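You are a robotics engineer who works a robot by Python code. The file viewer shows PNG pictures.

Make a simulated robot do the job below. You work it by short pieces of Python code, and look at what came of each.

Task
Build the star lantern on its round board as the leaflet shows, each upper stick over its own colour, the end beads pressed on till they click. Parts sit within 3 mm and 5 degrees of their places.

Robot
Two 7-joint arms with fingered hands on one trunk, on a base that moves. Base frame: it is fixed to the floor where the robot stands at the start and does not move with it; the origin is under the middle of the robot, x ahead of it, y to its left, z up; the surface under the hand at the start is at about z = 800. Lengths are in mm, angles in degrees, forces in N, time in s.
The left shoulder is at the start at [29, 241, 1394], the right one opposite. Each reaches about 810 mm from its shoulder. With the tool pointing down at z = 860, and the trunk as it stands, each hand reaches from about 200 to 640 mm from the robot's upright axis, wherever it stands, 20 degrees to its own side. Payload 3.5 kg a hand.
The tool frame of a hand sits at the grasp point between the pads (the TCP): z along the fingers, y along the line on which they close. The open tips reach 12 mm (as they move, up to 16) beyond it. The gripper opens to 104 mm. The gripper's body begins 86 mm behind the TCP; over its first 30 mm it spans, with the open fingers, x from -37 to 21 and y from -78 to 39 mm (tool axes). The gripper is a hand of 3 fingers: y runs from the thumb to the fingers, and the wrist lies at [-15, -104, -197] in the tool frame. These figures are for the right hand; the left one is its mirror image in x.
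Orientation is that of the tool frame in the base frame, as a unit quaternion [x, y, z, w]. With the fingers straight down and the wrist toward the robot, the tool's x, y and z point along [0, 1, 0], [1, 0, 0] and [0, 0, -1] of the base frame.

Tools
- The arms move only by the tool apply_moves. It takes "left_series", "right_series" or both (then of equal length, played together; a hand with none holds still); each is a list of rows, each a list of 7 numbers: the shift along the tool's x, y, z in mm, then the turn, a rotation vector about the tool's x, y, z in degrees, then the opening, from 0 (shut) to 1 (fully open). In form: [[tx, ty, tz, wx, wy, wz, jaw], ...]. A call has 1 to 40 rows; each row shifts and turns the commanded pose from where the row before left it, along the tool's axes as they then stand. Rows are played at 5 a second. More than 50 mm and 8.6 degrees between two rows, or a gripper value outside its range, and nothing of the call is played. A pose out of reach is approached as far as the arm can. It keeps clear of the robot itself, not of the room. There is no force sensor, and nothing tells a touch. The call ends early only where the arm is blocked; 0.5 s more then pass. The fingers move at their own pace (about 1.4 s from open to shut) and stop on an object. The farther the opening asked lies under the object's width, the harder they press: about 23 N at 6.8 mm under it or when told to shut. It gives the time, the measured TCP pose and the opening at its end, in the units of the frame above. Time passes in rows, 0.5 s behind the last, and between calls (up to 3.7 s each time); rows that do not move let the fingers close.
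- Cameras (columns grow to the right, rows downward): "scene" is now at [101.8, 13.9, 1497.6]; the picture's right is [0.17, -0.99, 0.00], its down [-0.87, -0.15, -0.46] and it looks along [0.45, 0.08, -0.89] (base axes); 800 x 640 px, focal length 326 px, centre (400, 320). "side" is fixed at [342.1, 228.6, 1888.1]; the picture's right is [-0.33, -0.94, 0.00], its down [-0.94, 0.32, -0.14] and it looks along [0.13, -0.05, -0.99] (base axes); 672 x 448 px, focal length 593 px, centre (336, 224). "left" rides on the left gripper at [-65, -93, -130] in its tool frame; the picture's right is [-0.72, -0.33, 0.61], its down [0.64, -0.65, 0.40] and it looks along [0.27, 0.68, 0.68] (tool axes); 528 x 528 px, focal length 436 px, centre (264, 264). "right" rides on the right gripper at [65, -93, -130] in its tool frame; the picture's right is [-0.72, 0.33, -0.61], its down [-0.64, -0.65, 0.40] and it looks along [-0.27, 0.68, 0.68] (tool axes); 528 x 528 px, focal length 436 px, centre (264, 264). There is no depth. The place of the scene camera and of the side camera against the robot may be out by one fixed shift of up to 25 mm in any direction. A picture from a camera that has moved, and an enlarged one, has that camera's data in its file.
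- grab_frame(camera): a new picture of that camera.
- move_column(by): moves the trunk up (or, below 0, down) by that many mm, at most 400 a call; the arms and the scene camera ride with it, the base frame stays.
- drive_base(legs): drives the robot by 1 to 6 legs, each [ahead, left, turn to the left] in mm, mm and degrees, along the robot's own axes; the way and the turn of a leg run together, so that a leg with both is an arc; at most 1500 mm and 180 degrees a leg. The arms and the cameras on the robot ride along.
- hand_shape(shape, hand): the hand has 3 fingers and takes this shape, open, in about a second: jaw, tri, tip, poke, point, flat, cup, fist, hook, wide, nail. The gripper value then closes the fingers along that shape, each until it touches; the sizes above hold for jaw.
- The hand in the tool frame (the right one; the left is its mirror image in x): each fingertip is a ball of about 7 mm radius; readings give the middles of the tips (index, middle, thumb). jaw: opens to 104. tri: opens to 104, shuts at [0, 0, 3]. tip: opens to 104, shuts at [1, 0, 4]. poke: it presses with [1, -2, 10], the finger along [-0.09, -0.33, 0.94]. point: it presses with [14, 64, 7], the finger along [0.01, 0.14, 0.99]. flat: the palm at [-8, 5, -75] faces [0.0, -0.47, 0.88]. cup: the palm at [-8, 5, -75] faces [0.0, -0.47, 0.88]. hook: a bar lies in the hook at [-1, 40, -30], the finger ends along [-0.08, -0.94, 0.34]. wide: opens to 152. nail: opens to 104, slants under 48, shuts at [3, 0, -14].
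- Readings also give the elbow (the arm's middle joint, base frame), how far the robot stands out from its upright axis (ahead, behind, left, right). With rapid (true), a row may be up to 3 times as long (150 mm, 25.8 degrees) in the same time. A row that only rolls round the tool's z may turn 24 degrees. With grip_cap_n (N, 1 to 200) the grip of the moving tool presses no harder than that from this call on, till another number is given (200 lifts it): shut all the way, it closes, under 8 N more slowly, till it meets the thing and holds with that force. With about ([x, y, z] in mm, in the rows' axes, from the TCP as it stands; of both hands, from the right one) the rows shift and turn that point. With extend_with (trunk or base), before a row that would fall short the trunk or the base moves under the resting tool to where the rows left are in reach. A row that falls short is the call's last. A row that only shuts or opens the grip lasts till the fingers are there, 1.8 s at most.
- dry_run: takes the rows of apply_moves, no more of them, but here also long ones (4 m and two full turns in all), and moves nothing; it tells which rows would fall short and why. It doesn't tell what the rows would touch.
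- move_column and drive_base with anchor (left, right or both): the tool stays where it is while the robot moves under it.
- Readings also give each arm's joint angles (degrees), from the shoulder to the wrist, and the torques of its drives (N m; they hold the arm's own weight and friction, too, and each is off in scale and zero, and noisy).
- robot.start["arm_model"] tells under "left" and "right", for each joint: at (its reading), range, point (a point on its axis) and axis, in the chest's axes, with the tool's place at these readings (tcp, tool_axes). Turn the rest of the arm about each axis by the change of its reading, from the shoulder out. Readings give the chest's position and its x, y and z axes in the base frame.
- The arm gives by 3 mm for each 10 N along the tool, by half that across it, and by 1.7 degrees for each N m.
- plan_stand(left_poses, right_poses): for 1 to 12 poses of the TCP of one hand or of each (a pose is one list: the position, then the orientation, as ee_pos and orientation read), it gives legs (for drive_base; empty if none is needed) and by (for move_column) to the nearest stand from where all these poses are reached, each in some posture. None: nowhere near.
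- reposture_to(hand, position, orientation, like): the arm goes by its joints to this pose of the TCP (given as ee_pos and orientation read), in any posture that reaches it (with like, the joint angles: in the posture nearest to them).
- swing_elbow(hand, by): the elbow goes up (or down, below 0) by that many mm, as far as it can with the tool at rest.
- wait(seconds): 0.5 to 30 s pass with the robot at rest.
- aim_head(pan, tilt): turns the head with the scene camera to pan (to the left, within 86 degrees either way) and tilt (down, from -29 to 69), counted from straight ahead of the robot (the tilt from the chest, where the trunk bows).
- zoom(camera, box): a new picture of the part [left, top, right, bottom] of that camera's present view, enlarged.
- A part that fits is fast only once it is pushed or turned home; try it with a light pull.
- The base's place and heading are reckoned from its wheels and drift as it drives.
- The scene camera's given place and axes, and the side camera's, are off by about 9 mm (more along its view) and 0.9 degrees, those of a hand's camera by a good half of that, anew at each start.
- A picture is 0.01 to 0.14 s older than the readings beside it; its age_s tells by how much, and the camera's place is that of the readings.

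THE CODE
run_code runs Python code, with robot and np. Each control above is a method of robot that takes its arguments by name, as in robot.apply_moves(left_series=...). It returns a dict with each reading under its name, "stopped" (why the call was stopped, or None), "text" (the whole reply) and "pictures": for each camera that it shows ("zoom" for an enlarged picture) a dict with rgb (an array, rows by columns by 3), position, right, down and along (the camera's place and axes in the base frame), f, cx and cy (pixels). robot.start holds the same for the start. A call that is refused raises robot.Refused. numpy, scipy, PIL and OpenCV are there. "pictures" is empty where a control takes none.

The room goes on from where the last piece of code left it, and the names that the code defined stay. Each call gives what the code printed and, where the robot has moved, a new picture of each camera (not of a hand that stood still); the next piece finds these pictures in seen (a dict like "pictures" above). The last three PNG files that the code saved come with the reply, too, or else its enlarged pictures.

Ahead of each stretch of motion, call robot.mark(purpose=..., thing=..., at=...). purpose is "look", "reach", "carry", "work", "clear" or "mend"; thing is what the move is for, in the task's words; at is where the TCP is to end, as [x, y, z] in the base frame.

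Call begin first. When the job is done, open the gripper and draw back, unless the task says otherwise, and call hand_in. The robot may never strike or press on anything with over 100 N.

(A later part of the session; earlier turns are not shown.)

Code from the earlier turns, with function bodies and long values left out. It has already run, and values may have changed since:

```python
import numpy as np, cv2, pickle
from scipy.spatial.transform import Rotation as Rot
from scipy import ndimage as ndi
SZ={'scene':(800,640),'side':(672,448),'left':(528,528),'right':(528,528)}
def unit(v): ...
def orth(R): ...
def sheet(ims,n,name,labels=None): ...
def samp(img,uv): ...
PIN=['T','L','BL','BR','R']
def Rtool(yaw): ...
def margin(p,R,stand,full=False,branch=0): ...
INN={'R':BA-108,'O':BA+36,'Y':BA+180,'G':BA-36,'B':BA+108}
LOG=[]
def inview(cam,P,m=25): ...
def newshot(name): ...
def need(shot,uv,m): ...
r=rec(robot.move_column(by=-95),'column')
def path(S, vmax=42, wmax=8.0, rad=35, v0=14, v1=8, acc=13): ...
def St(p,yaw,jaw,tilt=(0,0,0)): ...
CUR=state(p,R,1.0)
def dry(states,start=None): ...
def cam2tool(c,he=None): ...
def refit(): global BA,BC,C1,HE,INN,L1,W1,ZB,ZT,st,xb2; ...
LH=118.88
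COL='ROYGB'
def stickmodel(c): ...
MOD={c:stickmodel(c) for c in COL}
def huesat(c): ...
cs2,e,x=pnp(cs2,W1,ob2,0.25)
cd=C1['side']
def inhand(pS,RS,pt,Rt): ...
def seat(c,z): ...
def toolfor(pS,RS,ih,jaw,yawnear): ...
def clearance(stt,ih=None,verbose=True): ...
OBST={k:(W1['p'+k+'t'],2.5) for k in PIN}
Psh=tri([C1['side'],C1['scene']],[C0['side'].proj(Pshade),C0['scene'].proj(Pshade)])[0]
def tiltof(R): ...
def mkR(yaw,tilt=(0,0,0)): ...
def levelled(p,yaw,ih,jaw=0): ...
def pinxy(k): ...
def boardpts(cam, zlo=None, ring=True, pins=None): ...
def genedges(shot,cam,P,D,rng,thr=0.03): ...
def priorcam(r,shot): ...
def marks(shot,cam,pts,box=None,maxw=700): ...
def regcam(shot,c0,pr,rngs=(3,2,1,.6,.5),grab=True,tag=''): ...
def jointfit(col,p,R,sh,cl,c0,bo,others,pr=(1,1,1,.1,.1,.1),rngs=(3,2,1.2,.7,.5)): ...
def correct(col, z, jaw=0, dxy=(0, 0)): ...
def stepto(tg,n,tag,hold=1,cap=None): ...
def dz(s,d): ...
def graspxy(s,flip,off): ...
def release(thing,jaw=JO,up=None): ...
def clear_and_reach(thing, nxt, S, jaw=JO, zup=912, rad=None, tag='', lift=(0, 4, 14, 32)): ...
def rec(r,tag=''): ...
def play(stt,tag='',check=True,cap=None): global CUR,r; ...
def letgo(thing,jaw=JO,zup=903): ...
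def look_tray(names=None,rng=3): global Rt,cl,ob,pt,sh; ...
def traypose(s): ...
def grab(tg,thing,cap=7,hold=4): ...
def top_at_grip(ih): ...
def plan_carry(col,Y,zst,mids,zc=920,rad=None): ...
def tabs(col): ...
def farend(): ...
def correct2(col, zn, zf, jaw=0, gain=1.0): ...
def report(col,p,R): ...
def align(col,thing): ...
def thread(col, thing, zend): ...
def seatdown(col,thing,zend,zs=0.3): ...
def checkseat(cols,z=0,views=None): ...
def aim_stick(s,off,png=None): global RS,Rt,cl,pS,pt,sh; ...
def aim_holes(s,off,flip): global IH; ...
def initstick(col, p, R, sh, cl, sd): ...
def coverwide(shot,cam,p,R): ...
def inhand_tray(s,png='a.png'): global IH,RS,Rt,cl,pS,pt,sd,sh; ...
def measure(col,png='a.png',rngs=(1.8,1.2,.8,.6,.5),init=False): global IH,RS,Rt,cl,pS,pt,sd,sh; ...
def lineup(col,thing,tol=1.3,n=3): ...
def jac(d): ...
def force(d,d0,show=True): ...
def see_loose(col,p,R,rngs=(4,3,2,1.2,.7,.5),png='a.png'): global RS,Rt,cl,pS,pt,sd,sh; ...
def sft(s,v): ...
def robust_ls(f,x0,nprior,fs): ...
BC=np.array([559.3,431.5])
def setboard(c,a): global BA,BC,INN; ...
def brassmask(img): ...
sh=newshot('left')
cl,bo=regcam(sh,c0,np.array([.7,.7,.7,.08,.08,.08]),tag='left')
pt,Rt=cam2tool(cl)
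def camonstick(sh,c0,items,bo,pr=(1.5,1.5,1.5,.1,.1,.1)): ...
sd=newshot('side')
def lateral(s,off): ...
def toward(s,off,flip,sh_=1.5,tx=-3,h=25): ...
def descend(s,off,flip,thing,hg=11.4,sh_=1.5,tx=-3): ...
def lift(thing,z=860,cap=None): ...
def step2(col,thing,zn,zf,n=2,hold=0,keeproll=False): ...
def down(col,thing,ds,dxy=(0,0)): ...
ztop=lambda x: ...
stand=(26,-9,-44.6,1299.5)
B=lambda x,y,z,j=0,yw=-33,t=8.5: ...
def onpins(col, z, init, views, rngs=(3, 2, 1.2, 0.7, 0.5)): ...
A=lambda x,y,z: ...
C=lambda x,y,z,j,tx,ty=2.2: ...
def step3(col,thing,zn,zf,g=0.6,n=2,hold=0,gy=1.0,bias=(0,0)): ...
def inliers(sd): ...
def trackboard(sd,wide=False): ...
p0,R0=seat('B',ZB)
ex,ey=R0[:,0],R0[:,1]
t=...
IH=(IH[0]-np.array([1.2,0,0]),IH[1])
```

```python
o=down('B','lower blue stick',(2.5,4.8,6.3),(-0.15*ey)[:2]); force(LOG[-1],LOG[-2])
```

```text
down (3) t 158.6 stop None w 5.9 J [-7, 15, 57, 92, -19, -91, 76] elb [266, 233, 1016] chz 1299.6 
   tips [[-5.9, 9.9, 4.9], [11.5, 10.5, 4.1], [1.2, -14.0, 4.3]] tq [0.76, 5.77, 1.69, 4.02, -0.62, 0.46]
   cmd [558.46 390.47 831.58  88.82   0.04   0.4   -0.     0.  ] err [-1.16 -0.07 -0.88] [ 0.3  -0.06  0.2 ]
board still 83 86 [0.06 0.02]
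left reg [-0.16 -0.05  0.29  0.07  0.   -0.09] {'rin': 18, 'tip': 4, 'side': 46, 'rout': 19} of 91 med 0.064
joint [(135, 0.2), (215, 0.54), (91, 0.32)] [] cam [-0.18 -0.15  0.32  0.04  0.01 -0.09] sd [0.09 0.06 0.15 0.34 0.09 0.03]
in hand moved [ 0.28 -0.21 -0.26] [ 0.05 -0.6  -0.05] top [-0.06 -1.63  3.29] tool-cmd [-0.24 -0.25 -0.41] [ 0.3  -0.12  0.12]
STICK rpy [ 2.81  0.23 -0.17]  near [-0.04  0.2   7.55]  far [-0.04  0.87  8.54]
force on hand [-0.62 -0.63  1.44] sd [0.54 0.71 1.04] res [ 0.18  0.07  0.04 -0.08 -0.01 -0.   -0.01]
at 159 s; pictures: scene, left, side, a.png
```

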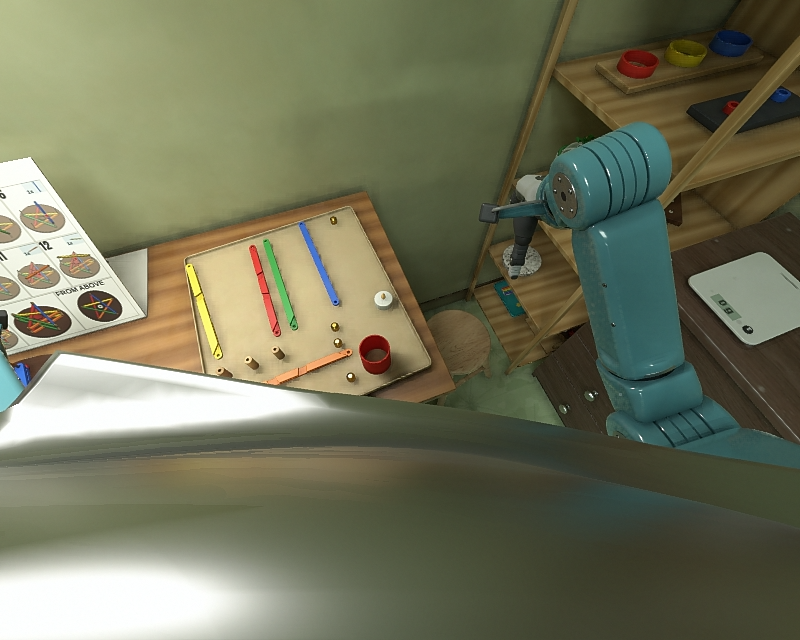

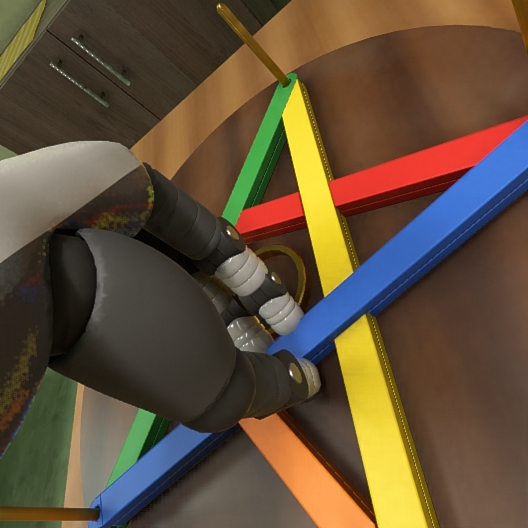

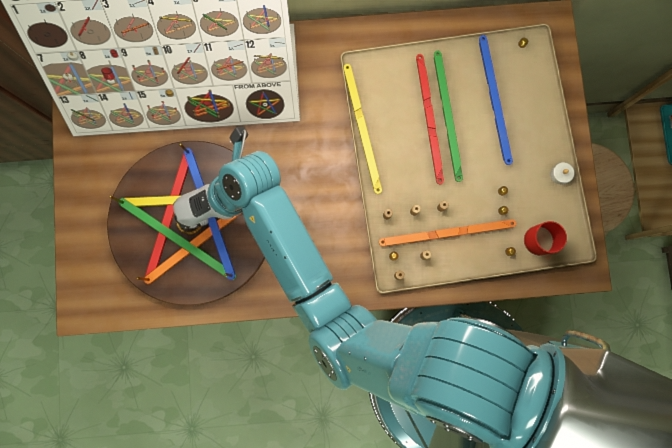

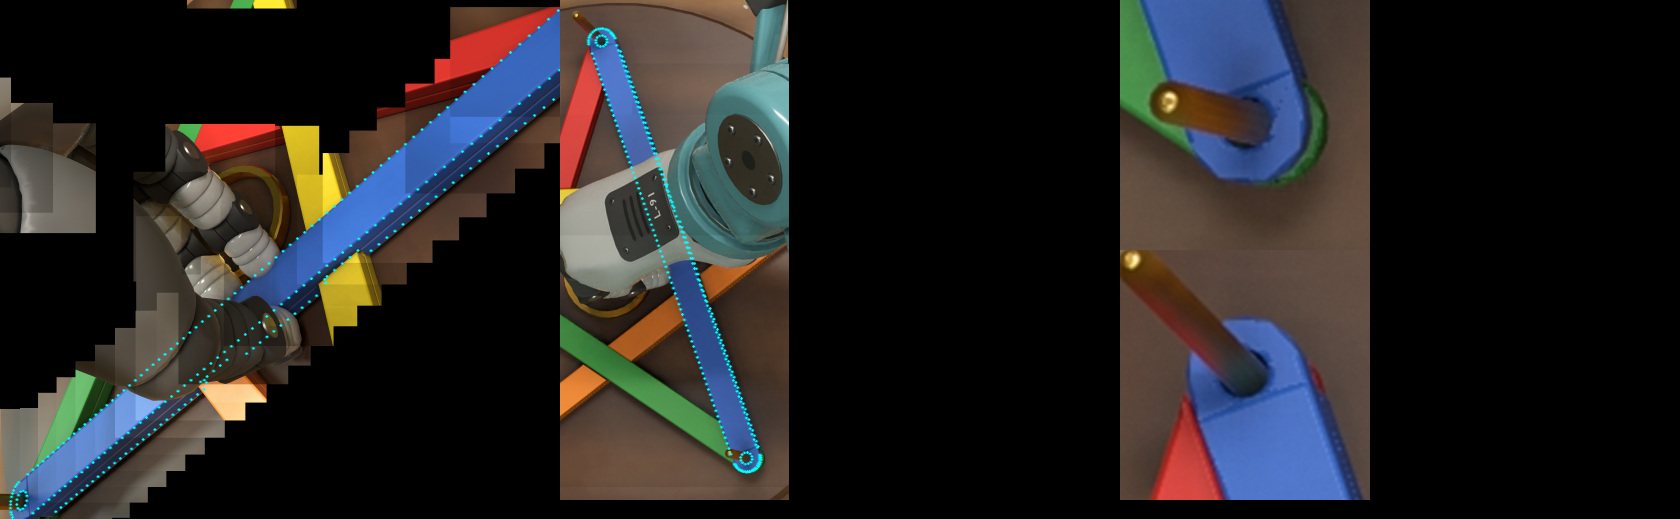

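```python
a=dz(CUR,0.8); a[7]=0.2; top=St([*(CUR[:2]+[-2,-8]),885],86,0.25)
robot.mark(purpose="clear",thing="lower blue stick",at=list(top[:3]))
play([a,dz(a,4),dz(a,13),a+(top-a)*0.6,top],'let go',check=False)
o=see_loose('B',p0+[0,0,0.5],R0,rngs=(2,1.2,.7,.5))
ZLO={k:11 for k in PIN}
Pc=np.array([407,-229,ZT+17]); need(sd,cd.proj(Pc),150)
sc_=newshot('scene'); need(sc_,cs2.proj(Pc),150); need(sc_,cs2.proj(Psh),200); need(sd,cd.proj(Psh),150)
sheet([sd.crop(cd.proj(Pc),100,3),sc_.crop(cs2.proj(Pc),100,3)],2,'b.png'); print(cs2.pos,sc_.cam.pos,Psh,cd.proj(Pc),cs2.proj(Pc))
```

```text
let go (5) t 160.9 stop None w 25.1 J [-8, 16, 58, 103, -17, -99, 70] elb [265, 240, 1021] chz 1299.6 
   tips [[-5.6, 19.9, 4.0], [10.7, 20.3, 4.4], [0.4, -21.4, 3.3]] tq [0.64, 6.48, 2.0, 4.41, -0.6, 0.3]
   cmd [556.46 382.47 885.    86.     0.     0.     0.     0.25] err [-2.16  0.13 -1.1 ] [0.   0.11 0.01]
board still 104 105 [ 0.05 -0.01]
left reg [-0.02  0.08  1.11  0.01 -0.   -0.06] {'rin': 44, 'tip': 11, 'side': 48, 'rout': 41} of 149 med 0.048
joint [(172, 0.56), (201, 0.48), (149, 0.26)] [] cam [ 0.07  0.03  1.19 -0.   -0.02 -0.05] sd [0.09 0.06 0.15 0.35 0.1  0.03]
tool-cmd [-1.29  1.44 -2.21] top [-0.11  4.11 57.68]
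STICK rpy [-0.06 -0.45 -0.22]  near [0.12 0.23 4.33]  far [ 0.11 -0.67  6.22]
[ 107.37  -63.88 1394.24] [ 117.5  -82.2 1401.8] [ 312.54 -153.71  865.41] [3363.45 1060.27] [2287.89 1815.1 ]
at 161 s; pictures: scene, left, side, a.png, b.png
```

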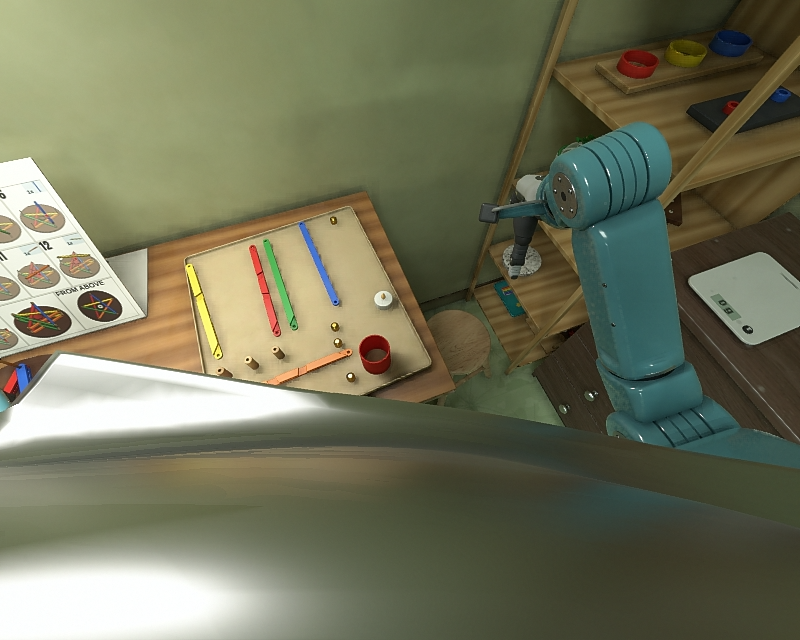

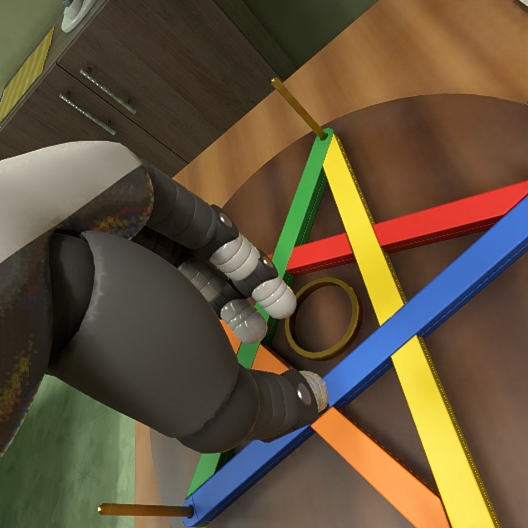

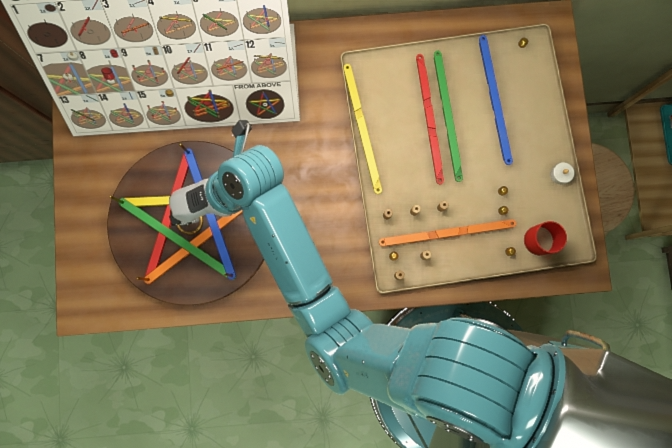

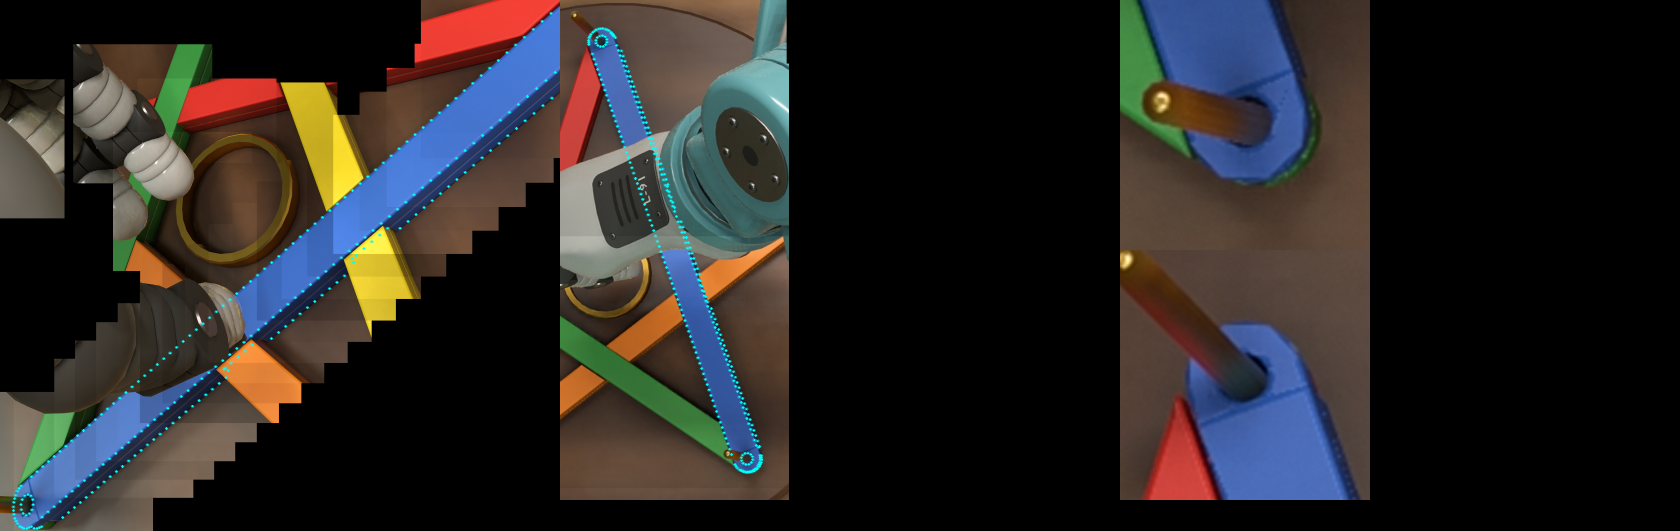

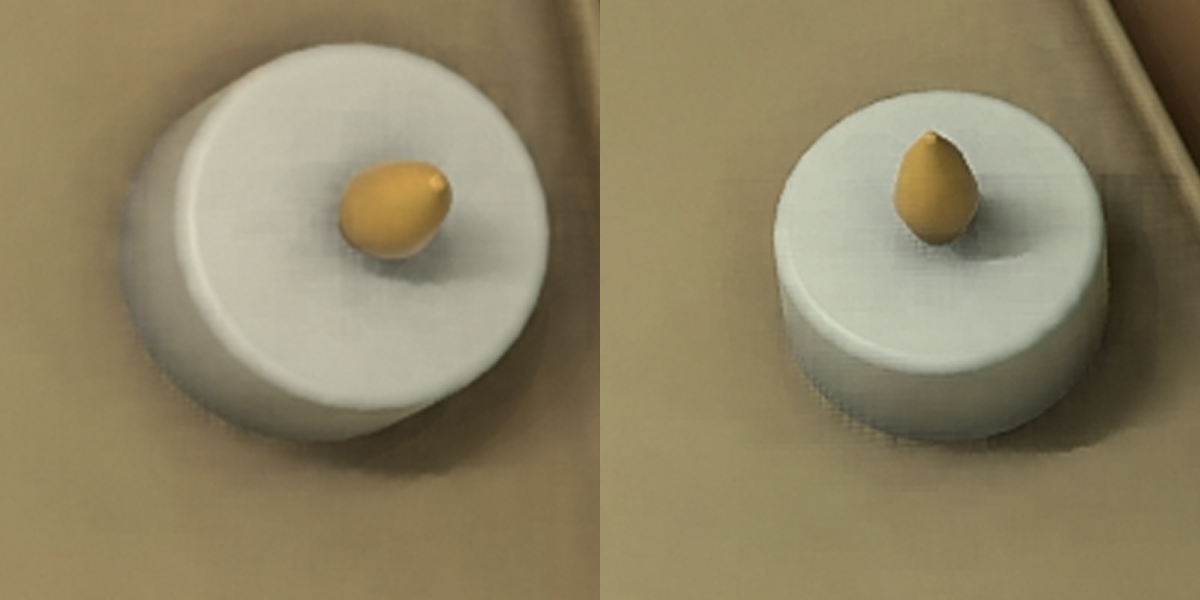

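```python
src='''
from scipy.spatial import ConvexHull
def rcls(c,kind):
    h,s,v=huesat(c)
    if kind=='candle': return (s<0.3)&(v>0.2)
    if kind=='shade': return (np.abs((h+180)%360-180)<14)&(s>0.5)&(v>0.08)
    if kind=='spacer': return (h>20)&(h<50)&(s>0.2)&(s<0.7)&(v>0.15)
    if kind=='bead': return (h>20)&(h<62)&(s>0.55)&(v>0.05)
    return np.ones(h.shape,bool)
ROUND={'candle':dict(prof=[(19,0),(19,16.3),(18.3,17)],circ=[]),
 'shade':dict(prof=[(27.3,0),(27.3,61.5)],circ=[(25,61.5)]),
 'spacer':dict(prof=[(7.25,0),(7.25,35)],circ=[(3.03,35),(7.1,35)]),
 'bead':dict(prof=[(8,0),(8,11),(3.6,15)],circ=[(3.6,15)])}
def roundpts(kind,p,R,cam,step=1.5):
    m=ROUND[kind]; n=int(np.clip(2*np.pi*m['prof'][0][0]/step,36,90)); a=np.linspace(0,2*np.pi,n,endpoint=False)
    Q=np.concatenate([np.stack([r*np.cos(a),r*np.sin(a),z+0*a],1) for r,z in m['prof']]); uv=cam.proj(p+Q@R.T); hv=ConvexHull(uv).vertices
    P=[];N=[];T=[]
    for i,j in zip(hv,np.roll(hv,-1)):
        L=np.linalg.norm(Q[j]-Q[i]); d=unit(uv[j]-uv[i]); k=max(int(L/step),1)
        for t in (np.arange(k)+.5)/k: P.append(Q[i]+(Q[j]-Q[i])*t); N.append([d[1],-d[0]]); T.append(0)
    for r,z in m['circ']:
        a=np.linspace(0,2*np.pi,int(np.clip(2*np.pi*r/step*1.5,24,72)),endpoint=False); q=np.stack([r*np.cos(a),r*np.sin(a),z+0*a],1); u=cam.proj(p+q@R.T); d=unit(np.roll(u,-1,0)-np.roll(u,1,0))
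        P+=list(q); N+=list(np.stack([d[:,1],-d[:,0]],1)); T+=[1]*len(q)
    return np.array(P),np.array(N),np.array(T)
def roundobs(kind,p,R,shot,cam,rng,mask=None):
    P,nv,T=roundpts(kind,p,R,cam); Pw=p+P@R.T; uv=cam.proj(Pw); px=cam.f/((Pw-cam.pos)@cam.R[:,2]); W,H=SZ[cam.name]; mg=(rng+1)*px
    ok=(uv[:,0]>mg)&(uv[:,1]>mg)&(uv[:,0]<6*W-mg)&(uv[:,1]<6*H-mg)
    if mask is not None: ok&=mask(P,T,uv,cam)
    P,nv,T,uv,px=P[ok],nv[ok],T[ok],uv[ok],px[ok]
    if len(P)==0: return P,uv,nv,px
    ts=np.arange(-rng-0.6,rng+0.601,0.05); K=12; c=samp(shot.img,uv[:,None]+nv[:,None]*ts[None,:,None]*px[:,None,None])
    c=ndi.gaussian_filter1d(c,max(0.7/px.mean()/0.05,2.0),axis=1,mode='nearest'); cl_=rcls(c,kind); h,s,v=huesat(c); hand=(s<0.17)
    g=np.linalg.norm(np.gradient(np.sqrt(c+4),axis=1),axis=2)[:,K:-K]; ins,out=cl_[:,:-2*K],cl_[:,2*K:]
    al=np.where(T[:,None]==0,ins,ins|out)
    if kind in('candle','shade'): al=al&~((T[:,None]==0)&out)
    if kind!='candle' and cam.name=='left': al=al&~((T[:,None]==0)&hand[:,2*K:])
    g=g*al*(c.sum(2).min(1)>0)[:,None]; tt=ts[K:-K]; j=(g*np.exp(-0.5*(tt/rng)**2)).argmax(1); gm=g[np.arange(len(j)),j]; te=np.zeros(len(j))
    for k in range(len(j)):
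        lo,hi=max(j[k]-7,0),j[k]+8; w=np.maximum(g[k,lo:hi]-0.5*gm[k],0); te[k]=(w*tt[lo:hi]).sum()/max(w.sum(),1e-12)
    good=(gm>0.03)&(j>0)&(j<len(tt)-1)
    return P[good],(uv+nv*(te*px)[:,None])[good],nv[good],(0.1*px+0.15)[good]
def coverround(kind,p,R,shot,cam,m=6):
    P,_,_=roundpts(kind,p,R,cam)
    for q in p+P[::4]@R.T:
        if inview(cam,q,1): need(shot,cam.proj(q),min(m*cam.f/((q-cam.pos)@cam.R[:,2]),120))
def fitround(kind,p,R,views,prior=(10,10,10,5,5),rngs=(3,2,1,.6,.5),size=False,mask=None,verbose=True,grab=True):
    p0,R0=np.array(p,float),R.copy(); p=p0.copy(); pr=np.r_[prior,[.1,.1] if size else [1e-5,1e-5]]; hh=ROUND[kind]['prof'][-1][1]; k=np.zeros(2); x=np.zeros(7)
    def pose_(x):
        R=R0@Rot.from_rotvec([x[3],x[4],0],degrees=True).as_matrix(); return p0+x[:3]+(R0-R)@[0,0,hh/2],R@np.diag([1+x[5],1+x[5],1+x[6]])
    for it,rng in enumerate(rngs):
        p,R=pose_(x)
        if it<2 and grab:
            for s,c in views: coverround(kind,p,R,s,c,rng+2)
        E=[roundobs(kind,p,R,s,c,rng,mask) for s,c in views]
        def f(y,parts=False):
            p,R=pose_(y); o=[((c.proj(p+P@R.T)-uv)*nv).sum(1)/sg/1.5 if len(P) else np.zeros(0) for (s,c),(P,uv,nv,sg) in zip(views,E)]+[y/pr]
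            return o if parts else np.concatenate(o)
        s=robust_ls(f,x,7,max(.7,rng*1.4)); x=s.x
    if verbose: print(kind,'fit',[(len(a),round(float(np.median(np.abs(a))),2) if len(a) else None) for a in f(x,True)[:-1]],'x',x[:5].round(2),x[5:].round(3) if size else '','sd',np.sqrt(np.diag(np.linalg.inv(s.jac.T@s.jac)))[:5].round(2))
    p,R=pose_(x); return p,(R if size else orth(R))
def drawround(kind,p,R,shot,cam,w=500,pad=0.25):
    P,_,_=roundpts(kind,p,R,cam); uv=cam.proj(p+P@R.T); c=(uv.max(0)+uv.min(0))/2; h=int((uv.max(0)-uv.min(0)).max()*(0.5+pad))
    im=shot.crop(c,h,w/2/h,uv); return cv2.resize(im,(w,w))
'''
open('lib13.py','w').write(src); exec(src)
I3=np.eye(3); V=[(sd,cd),(sc_,cs2)]
pc=cd.atz(cd.proj(Pc)+np.array([63,-74])/3,ZT+17)-[0,0,17]; print(pc)
pc,Rc_=fitround('candle',pc,I3,V,prior=(5,5,.01,.01,.01),size=True); print(pc,np.diag(Rc_)*[19,19,17])
ps,Rs_=fitround('shade',Psh-[0,0,61.5],I3,V,prior=(5,5,.01,.01,.01),size=True); print(ps,np.diag(Rs_)*[27.3,27.3,61.5])
sheet([drawround('candle',pc,Rc_,*v) for v in V]+[drawround('shade',ps,Rs_,*v) for v in V],2,'a.png')
```

```text
[ 411.86 -237.89  803.95]
candle fit [(96, 0.57), (89, 0.47)] x [ 0.28  0.02  0.   -0.   -0.  ] [-0.01  0.04] sd [0.04 0.04 0.01 0.01 0.01]
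[ 412.14 -237.87  803.95] [18.75 18.75 17.61]
shade fit [(243, 0.41), (244, 0.3)] x [ 0.11 -0.01  0.   -0.   -0.  ] [-0.    0.01] sd [0.02 0.02 0.01 0.01 0.01]
[ 312.65 -153.72  803.91] [27.28 27.28 62.02]
at 161 s; pictures: a.png
```

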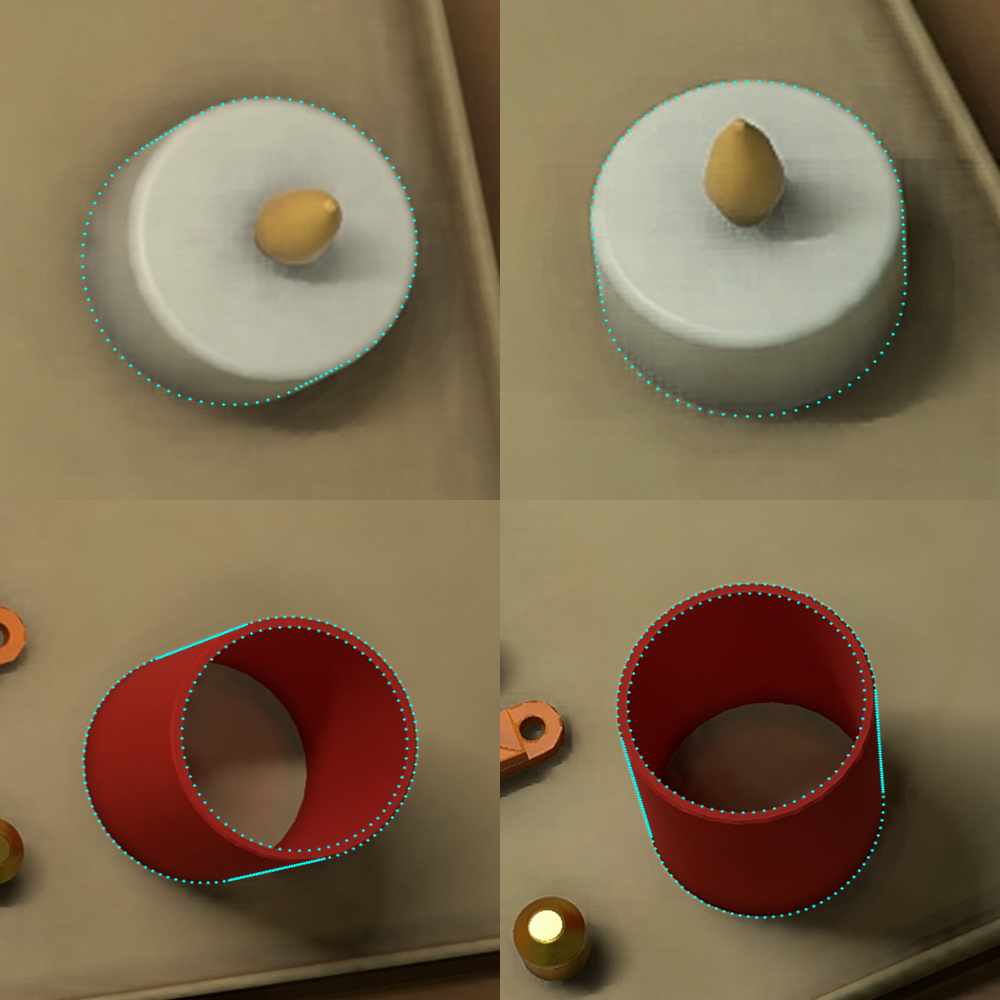

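```python
ROUND['candle']['prof']=[(18.85,0),(18.85,16.9),(18.15,17.7)]; ROUND['shade']=dict(prof=[(27.3,0),(27.3,62)],circ=[(25,62)])
OBST.pop('candle'); OBST['shade']=(np.r_[ps[:2],ZT+62],27.5)
print([(yw,round(float(margin(pc+[0,0,18],Rtool(yw),stand)),1)) for yw in (-90,-60,-40,-17,10,54)])
print([(yw,round(float(margin(np.r_[BC,ZB+18],Rtool(yw),stand)),1)) for yw in (-89,-17,54)])
def over(p,z,yaw,jaw,ih=(2.5,-0.3),tilt=(0,0,0)):
    R=Rtool(yaw); return St([*(p[:2]-(R@[ih[0],ih[1],0])[:2]),z],yaw,jaw,tilt)
tg=over(pc,ZT+42,-20,0.52); up=St([*(CUR[:2]+[0,-20]),915],80,0.27); mid=St([520,60,920],30,0.4); ab=dz(tg,45)
stt=path([CUR,up,mid,ab,tg],rad=[25,120,35]); clearance(stt+[dz(tg,-24)]); print(len(stt),dry(list(stt)+[dz(tg,-24)]))
```

```text
[(-90, 51.7), (-60, 46.1), (-40, 45.6), (-17, 33.6), (10, 27.1), (54, 12.7)]
[(-89, -21.4), (-17, 43.8), (54, 39.6)]
clear {'wall': -180}
20 every row is in reach
at 161 s; pictures: scene, side
```

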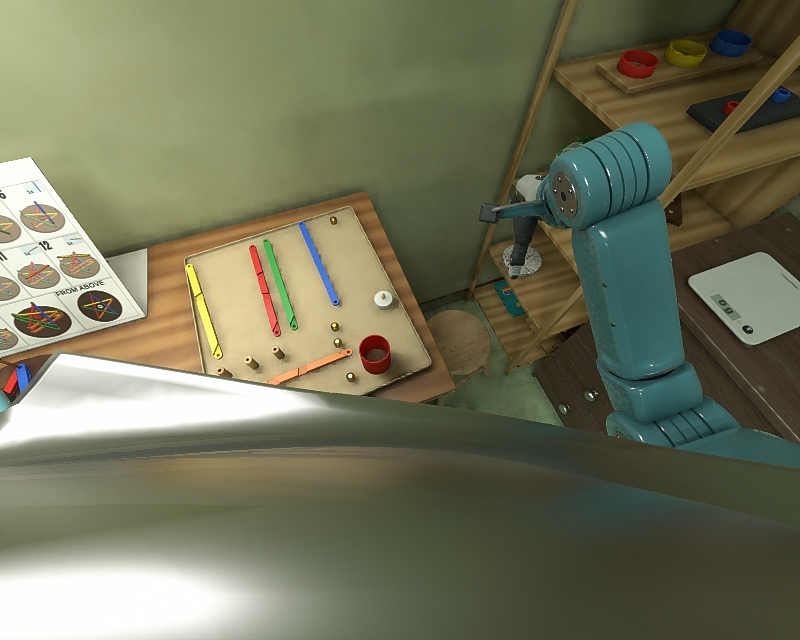

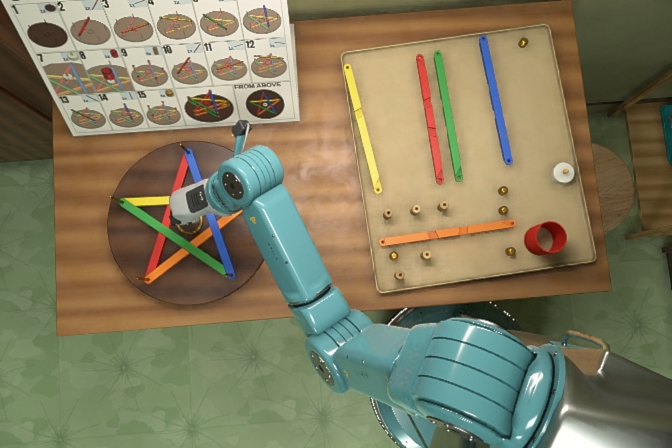

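```python
b=clearance(list(stt)+[dz(tg,-24)]); assert min(b.values())>10
robot.mark(purpose="reach",thing="candle",at=list(tg[:3]))
play(stt,'toCandle')
def see_round(kind,p,R=None,prior=(10,10,.01,.01,.01),side=True,png='a.png',rngs=(3,2,1,.6,.5),campr=None):
    global sh,sd,cl,pt,Rt
    sh=newshot('left'); cl=priorcam(r,sh); pt,Rt=cam2tool(cl); views=[(sh,cl)]
    if side: sd=newshot('side'); views.append((sd,cd))
    p1,R1=fitround(kind,p,I3 if R is None else R,views,prior=prior,rngs=rngs)
    sheet([drawround(kind,p1,R1,*v) for v in views],2,png); return p1,R1
p1,_=see_round('candle',pc,side=False); print(p1-pc,pt-CUR[:3])
```

```text
clear {'R': 23}
toCandle (20) t 165.2 stop None w 52.3 J [18, 9, -43, 98, -18, -87, 67] elb [307, 89, 1012] chz 1299.6 
   tips [[-6.0, 34.1, 4.0], [11.2, 32.5, 4.4], [0.5, -35.7, 3.4]] tq [5.72, -0.77, 2.07, 4.84, -0.53, 0.59]
   cmd [ 411.57 -240.32  845.95  -20.      0.      0.      0.      0.52] err [ 1.43  1.02 -0.65] [-0.03 -0.16 -0.05]
candle fit [(44, 0.24)] x [ 0.46  0.24 -0.   -0.   -0.  ]  sd [0.05 0.05 0.01 0.01 0.01]
[ 0.46  0.24 -0.  ] [ 1.86  0.72 -1.8 ]
at 165 s; pictures: scene, left, side, a.png
```

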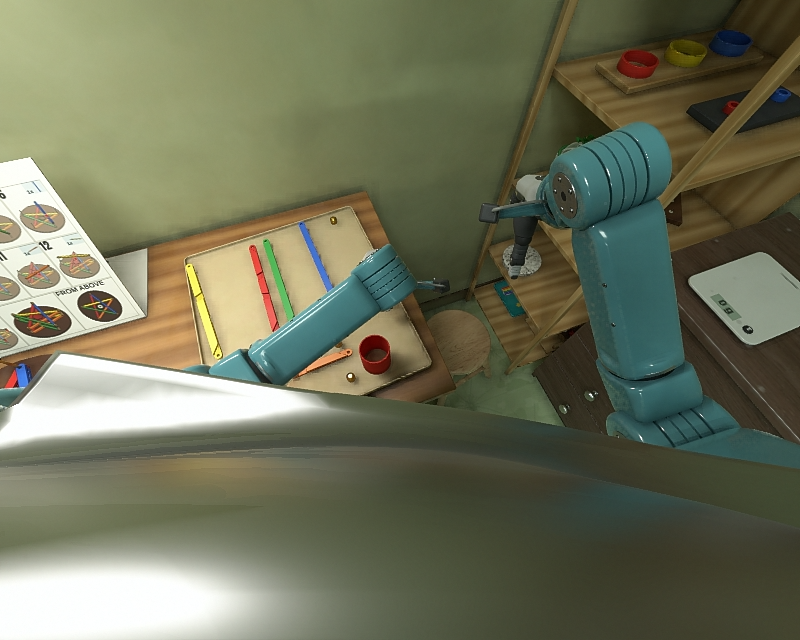

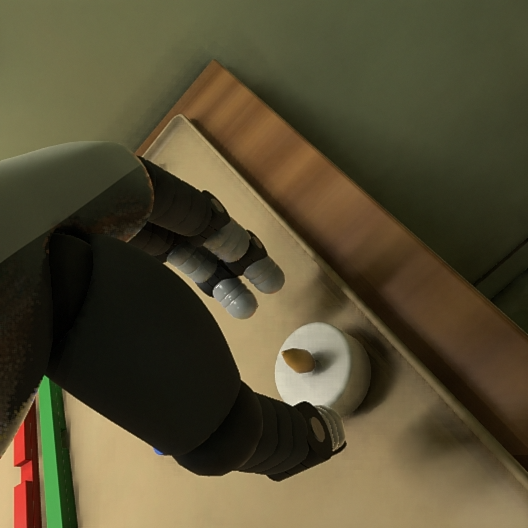

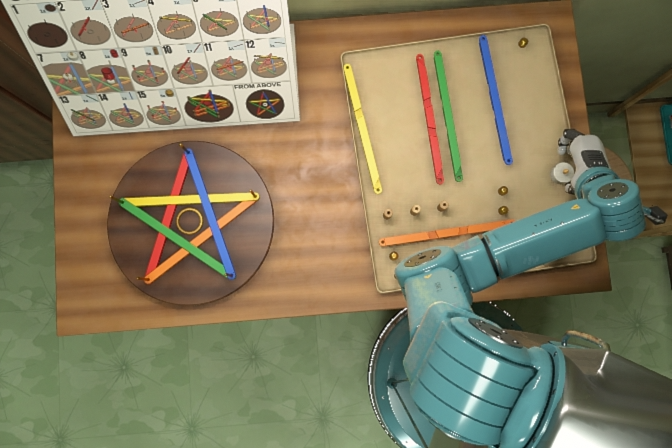

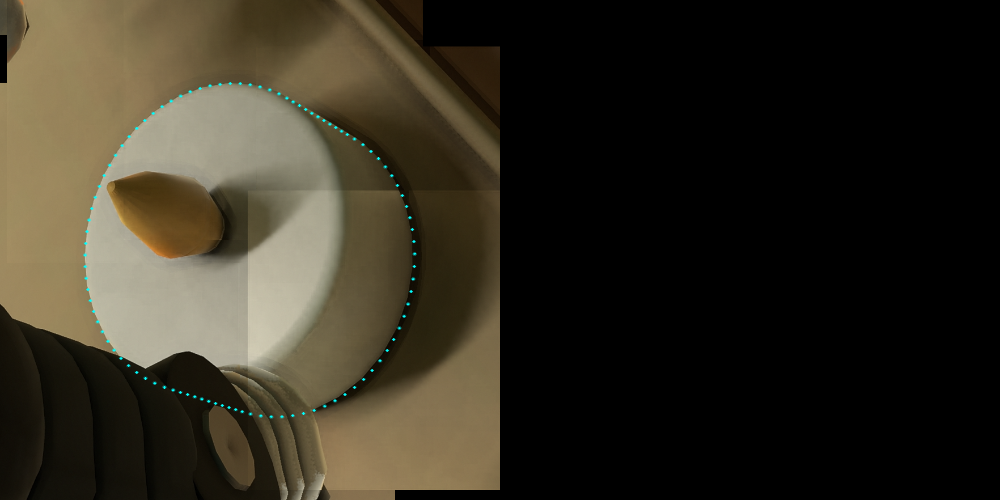

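```python
tg=over(p1,ZT+18.3,CUR[3],0.5); tg[:2]-=0.7*(pt-CUR[:3])[:2]; c=tg.copy(); c[7]=0; h=CUR[2]-tg[2]
robot.mark(purpose="reach",thing="candle",at=list(tg[:3]))
play([dz(tg,h*.65),dz(tg,h*.28),dz(tg,h*.07),tg,c,c,c,c],'grab',check=False,cap=6)
p2,_=see_round('candle',p1,side=False); IHR=(Rt.T@(p2-pt),Rt.T@I3); print(p2-p1,IHR[0],pt-CUR[:3])
```

```text
grab (8) t 168.0 stop None w 28.9 J [17, 9, -43, 94, -19, -83, 68] elb [304, 88, 1010] chz 1299.6 
   tips [[-5.9, 20.3, 3.3], [10.6, 20.0, 4.3], [-0.1, -24.7, 2.7]] tq [5.94, -1.04, 1.57, 4.68, -0.48, 0.44]
   cmd [ 410.72 -240.59  822.25  -20.      0.      0.      0.      0.  ] err [ 0.48  0.79 -0.55] [-0.03 -0.16 -0.21]
candle fit [(21, 0.38)] x [0.16 0.67 0.   0.   0.  ]  sd [0.09 0.08 0.01 0.01 0.01]
[0.16 0.67 0.  ] [ 2.8  -0.62 17.55] [ 1.7   0.85 -0.74]
at 168 s; pictures: scene, left, side, a.png
```

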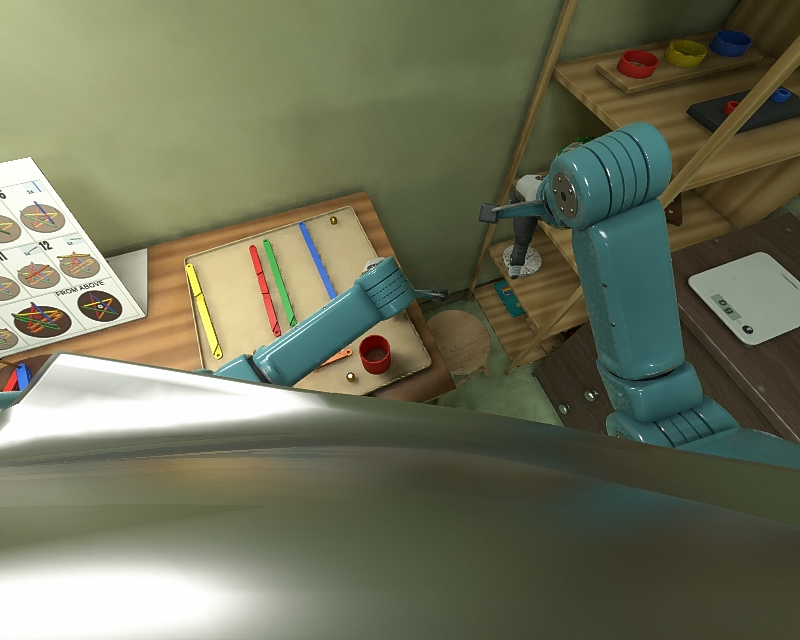

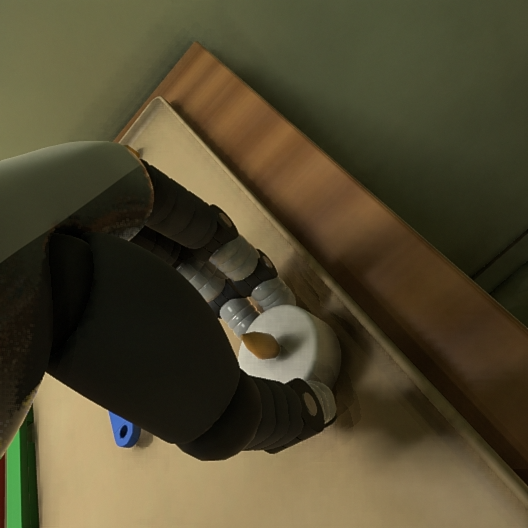

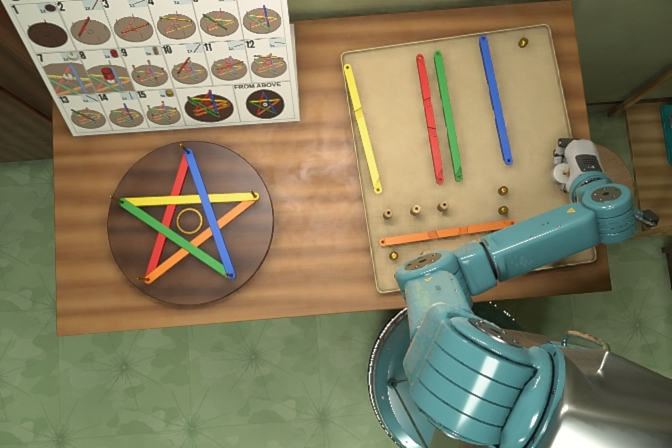

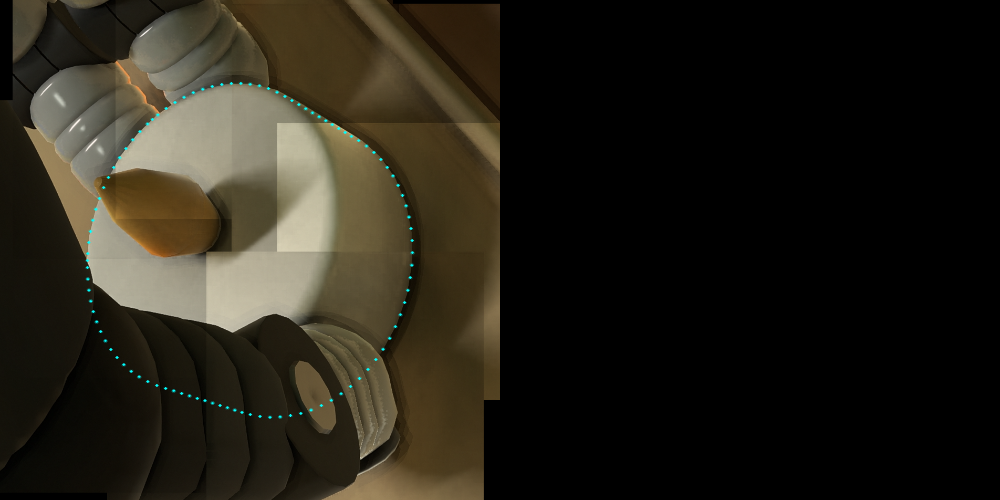

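```python
Yc=INN['Y']-180
tg=over(np.r_[BC,0],ZB+14+17.55,Yc,0,IHR[0][:2]); up=dz(CUR,75); mid=St([515,90,918],-18,0); ab=St([*tg[:2],918],Yc,0)
stt=path([CUR,up,mid,ab,tg],rad=[45,120,35],v0=6); b=clearance(stt); print(len(stt),dry(stt)); assert min(b.values())>14
robot.mark(purpose="carry",thing="candle",at=list(tg[:3])); play(stt,'carryCandle')
def measure_round(kind,z0,target,prior=(3,3,.5,2,2),side=True,png='a.png',rngs=(3,2,1,.6,.5),track=True,mask=None):
    # part in the hand against the board; z0 unused
    global sh,sd,cl,pt,Rt,IHR,pP,RP
    sd=newshot('side')
    if track: trackboard(sd)
    sh=newshot('left'); c0=priorcam(r,sh); cl,bo=regcam(sh,c0,np.array([.7,.7,.7,.08,.08,.08]),tag='left'); pt,Rt=cam2tool(cl)
    views=[(sh,cl)]+([(sd,cd)] if side else [])
    pP,RP=fitround(kind,pt+Rt@IHR[0],Rt@IHR[1],views,prior=prior,rngs=rngs,mask=mask); IHR=(Rt.T@(pP-pt),Rt.T@RP)
    print('in hand',IHR[0],'tool-cmd',pt-CUR[:3],'| bottom err',pP[:2]-target,'z',round(pP[2]-ZB,2),'axis',np.degrees(RP[:2,2]))
    sheet([drawround(kind,pP,RP,*v) for v in views],2,png)
measure_round('candle',0,BC)
```

```text
clear {'R': 27}
23 every row is in reach

carryCandle (23) t 173.0 stop None w 30.2 J [-41, 26, 63, 78, 78, -51, -46] elb [208, 368, 1105] chz 1300.5 
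   tips [[-5.9, 20.3, 3.3], [10.6, 20.0, 4.3], [-0.6, -24.6, 1.7]] tq [-4.2, 5.54, 4.98, 3.2, 0.33, 0.71]
   cmd [557.15 424.05 846.41 -17.26   0.     0.     0.     0.  ] err [ 0.95  1.05 -0.81] [-0.32  0.05 -0.01]
board still 105 106 [-0.    0.03]
left reg [ 0.53  0.32  0.38  0.04 -0.   -0.06] {'rin': 19, 'tip': 6, 'side': 71, 'rout': 20} of 122 med 0.055
candle fit [(45, 0.36), (26, 0.31)] x [-0.57 -0.32  0.58  0.75  2.23]  sd [0.12 0.05 0.18 0.39 0.66]
in hand [ 2.31 -1.43 16.96] tool-cmd [ 0.73  0.82 -1.87] | bottom err [-0.08  0.57] z 12.71 axis [ 1.8  -0.77]
at 173 s; pictures: scene, left, side, a.png
```

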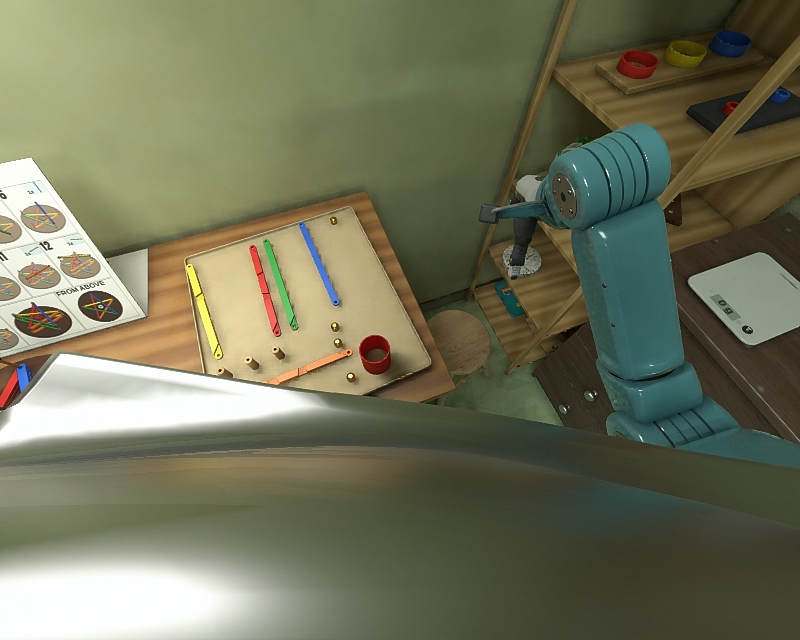

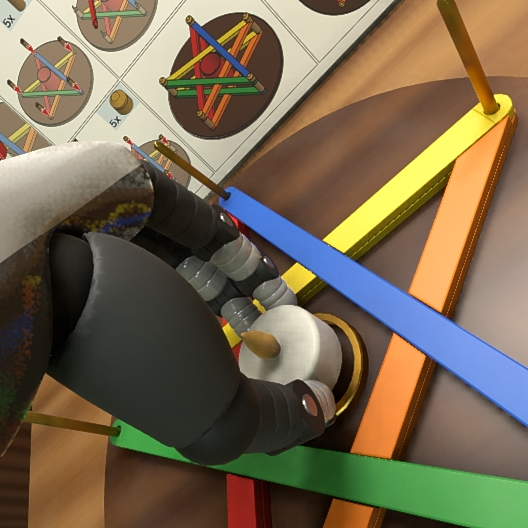

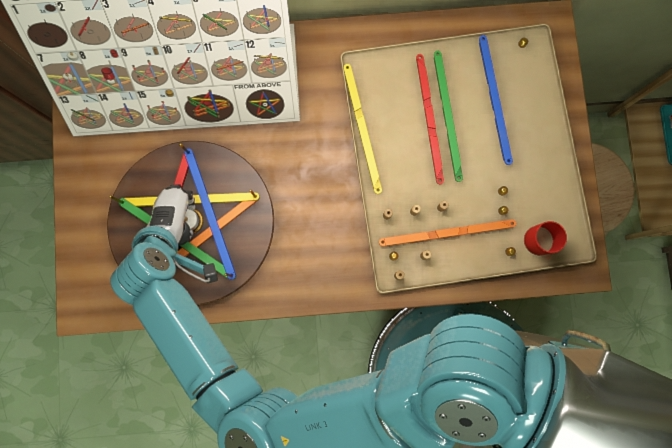

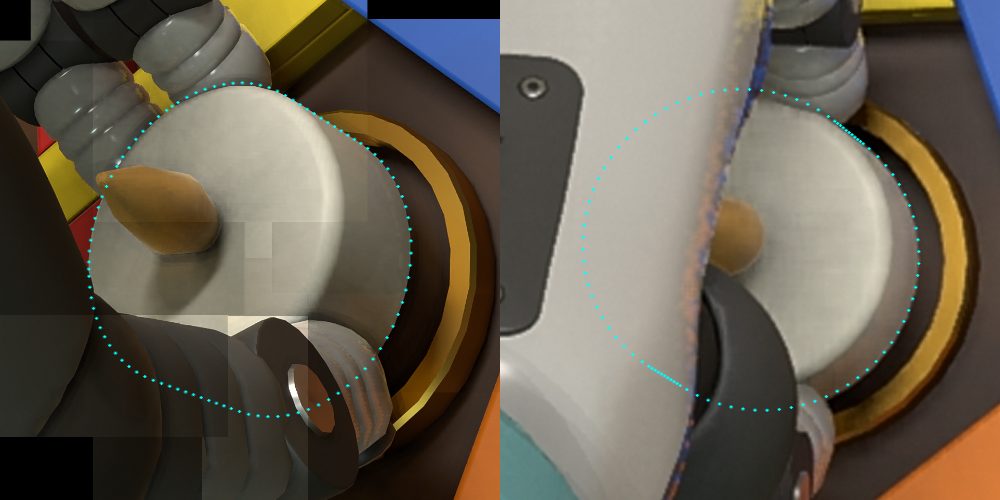

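```python
t=sft(CUR,[0.2,-0.3,-13]); robot.mark(purpose="carry",thing="candle",at=list(t[:3]))
play([dz(t,d) for d in (9.5,6,3,1,0)],'seat',check=False); force(LOG[-1],LOG[-2]); measure_round('candle',0,BC)
```

```text
seat (5) t 174.2 stop None w 30.2 J [-40, 26, 62, 76, 78, -50, -48] elb [213, 361, 1101] chz 1300.6 
   tips [[-5.9, 20.3, 3.3], [10.6, 20.0, 4.3], [-2.1, -25.5, 2.5]] tq [-3.86, 4.93, 3.82, 2.82, 0.24, 0.38]
   cmd [557.35 423.75 833.41 -17.26   0.     0.     0.     0.  ] err [ 1.45 -0.45 -0.41] [-0.55  0.17 -0.11]
force on hand [-0.03  1.03  2.9 ] sd [0.87 0.48 1.28] res [ 0.09  0.32 -0.04  0.02 -0.05 -0.03  0.01]
board still 107 100 [-0.03  0.02]
left reg [ 0.11  0.55 -0.15  0.02 -0.01 -0.02] {'rin': 16, 'tip': 9, 'side': 61, 'rout': 20} of 110 med 0.057
candle fit [(44, 0.81), (26, 0.41)] x [ 0.09  0.44  0.92 -2.49  5.96]  sd [0.15 0.07 0.22 0.57 0.64]
in hand [ 2.09 -2.19 15.96] tool-cmd [ 1.33  0.18 -0.75] | bottom err [-0.03 -0.32] z 1.83 axis [7.39 1.86]
at 174 s; pictures: scene, left, side, a.png
```

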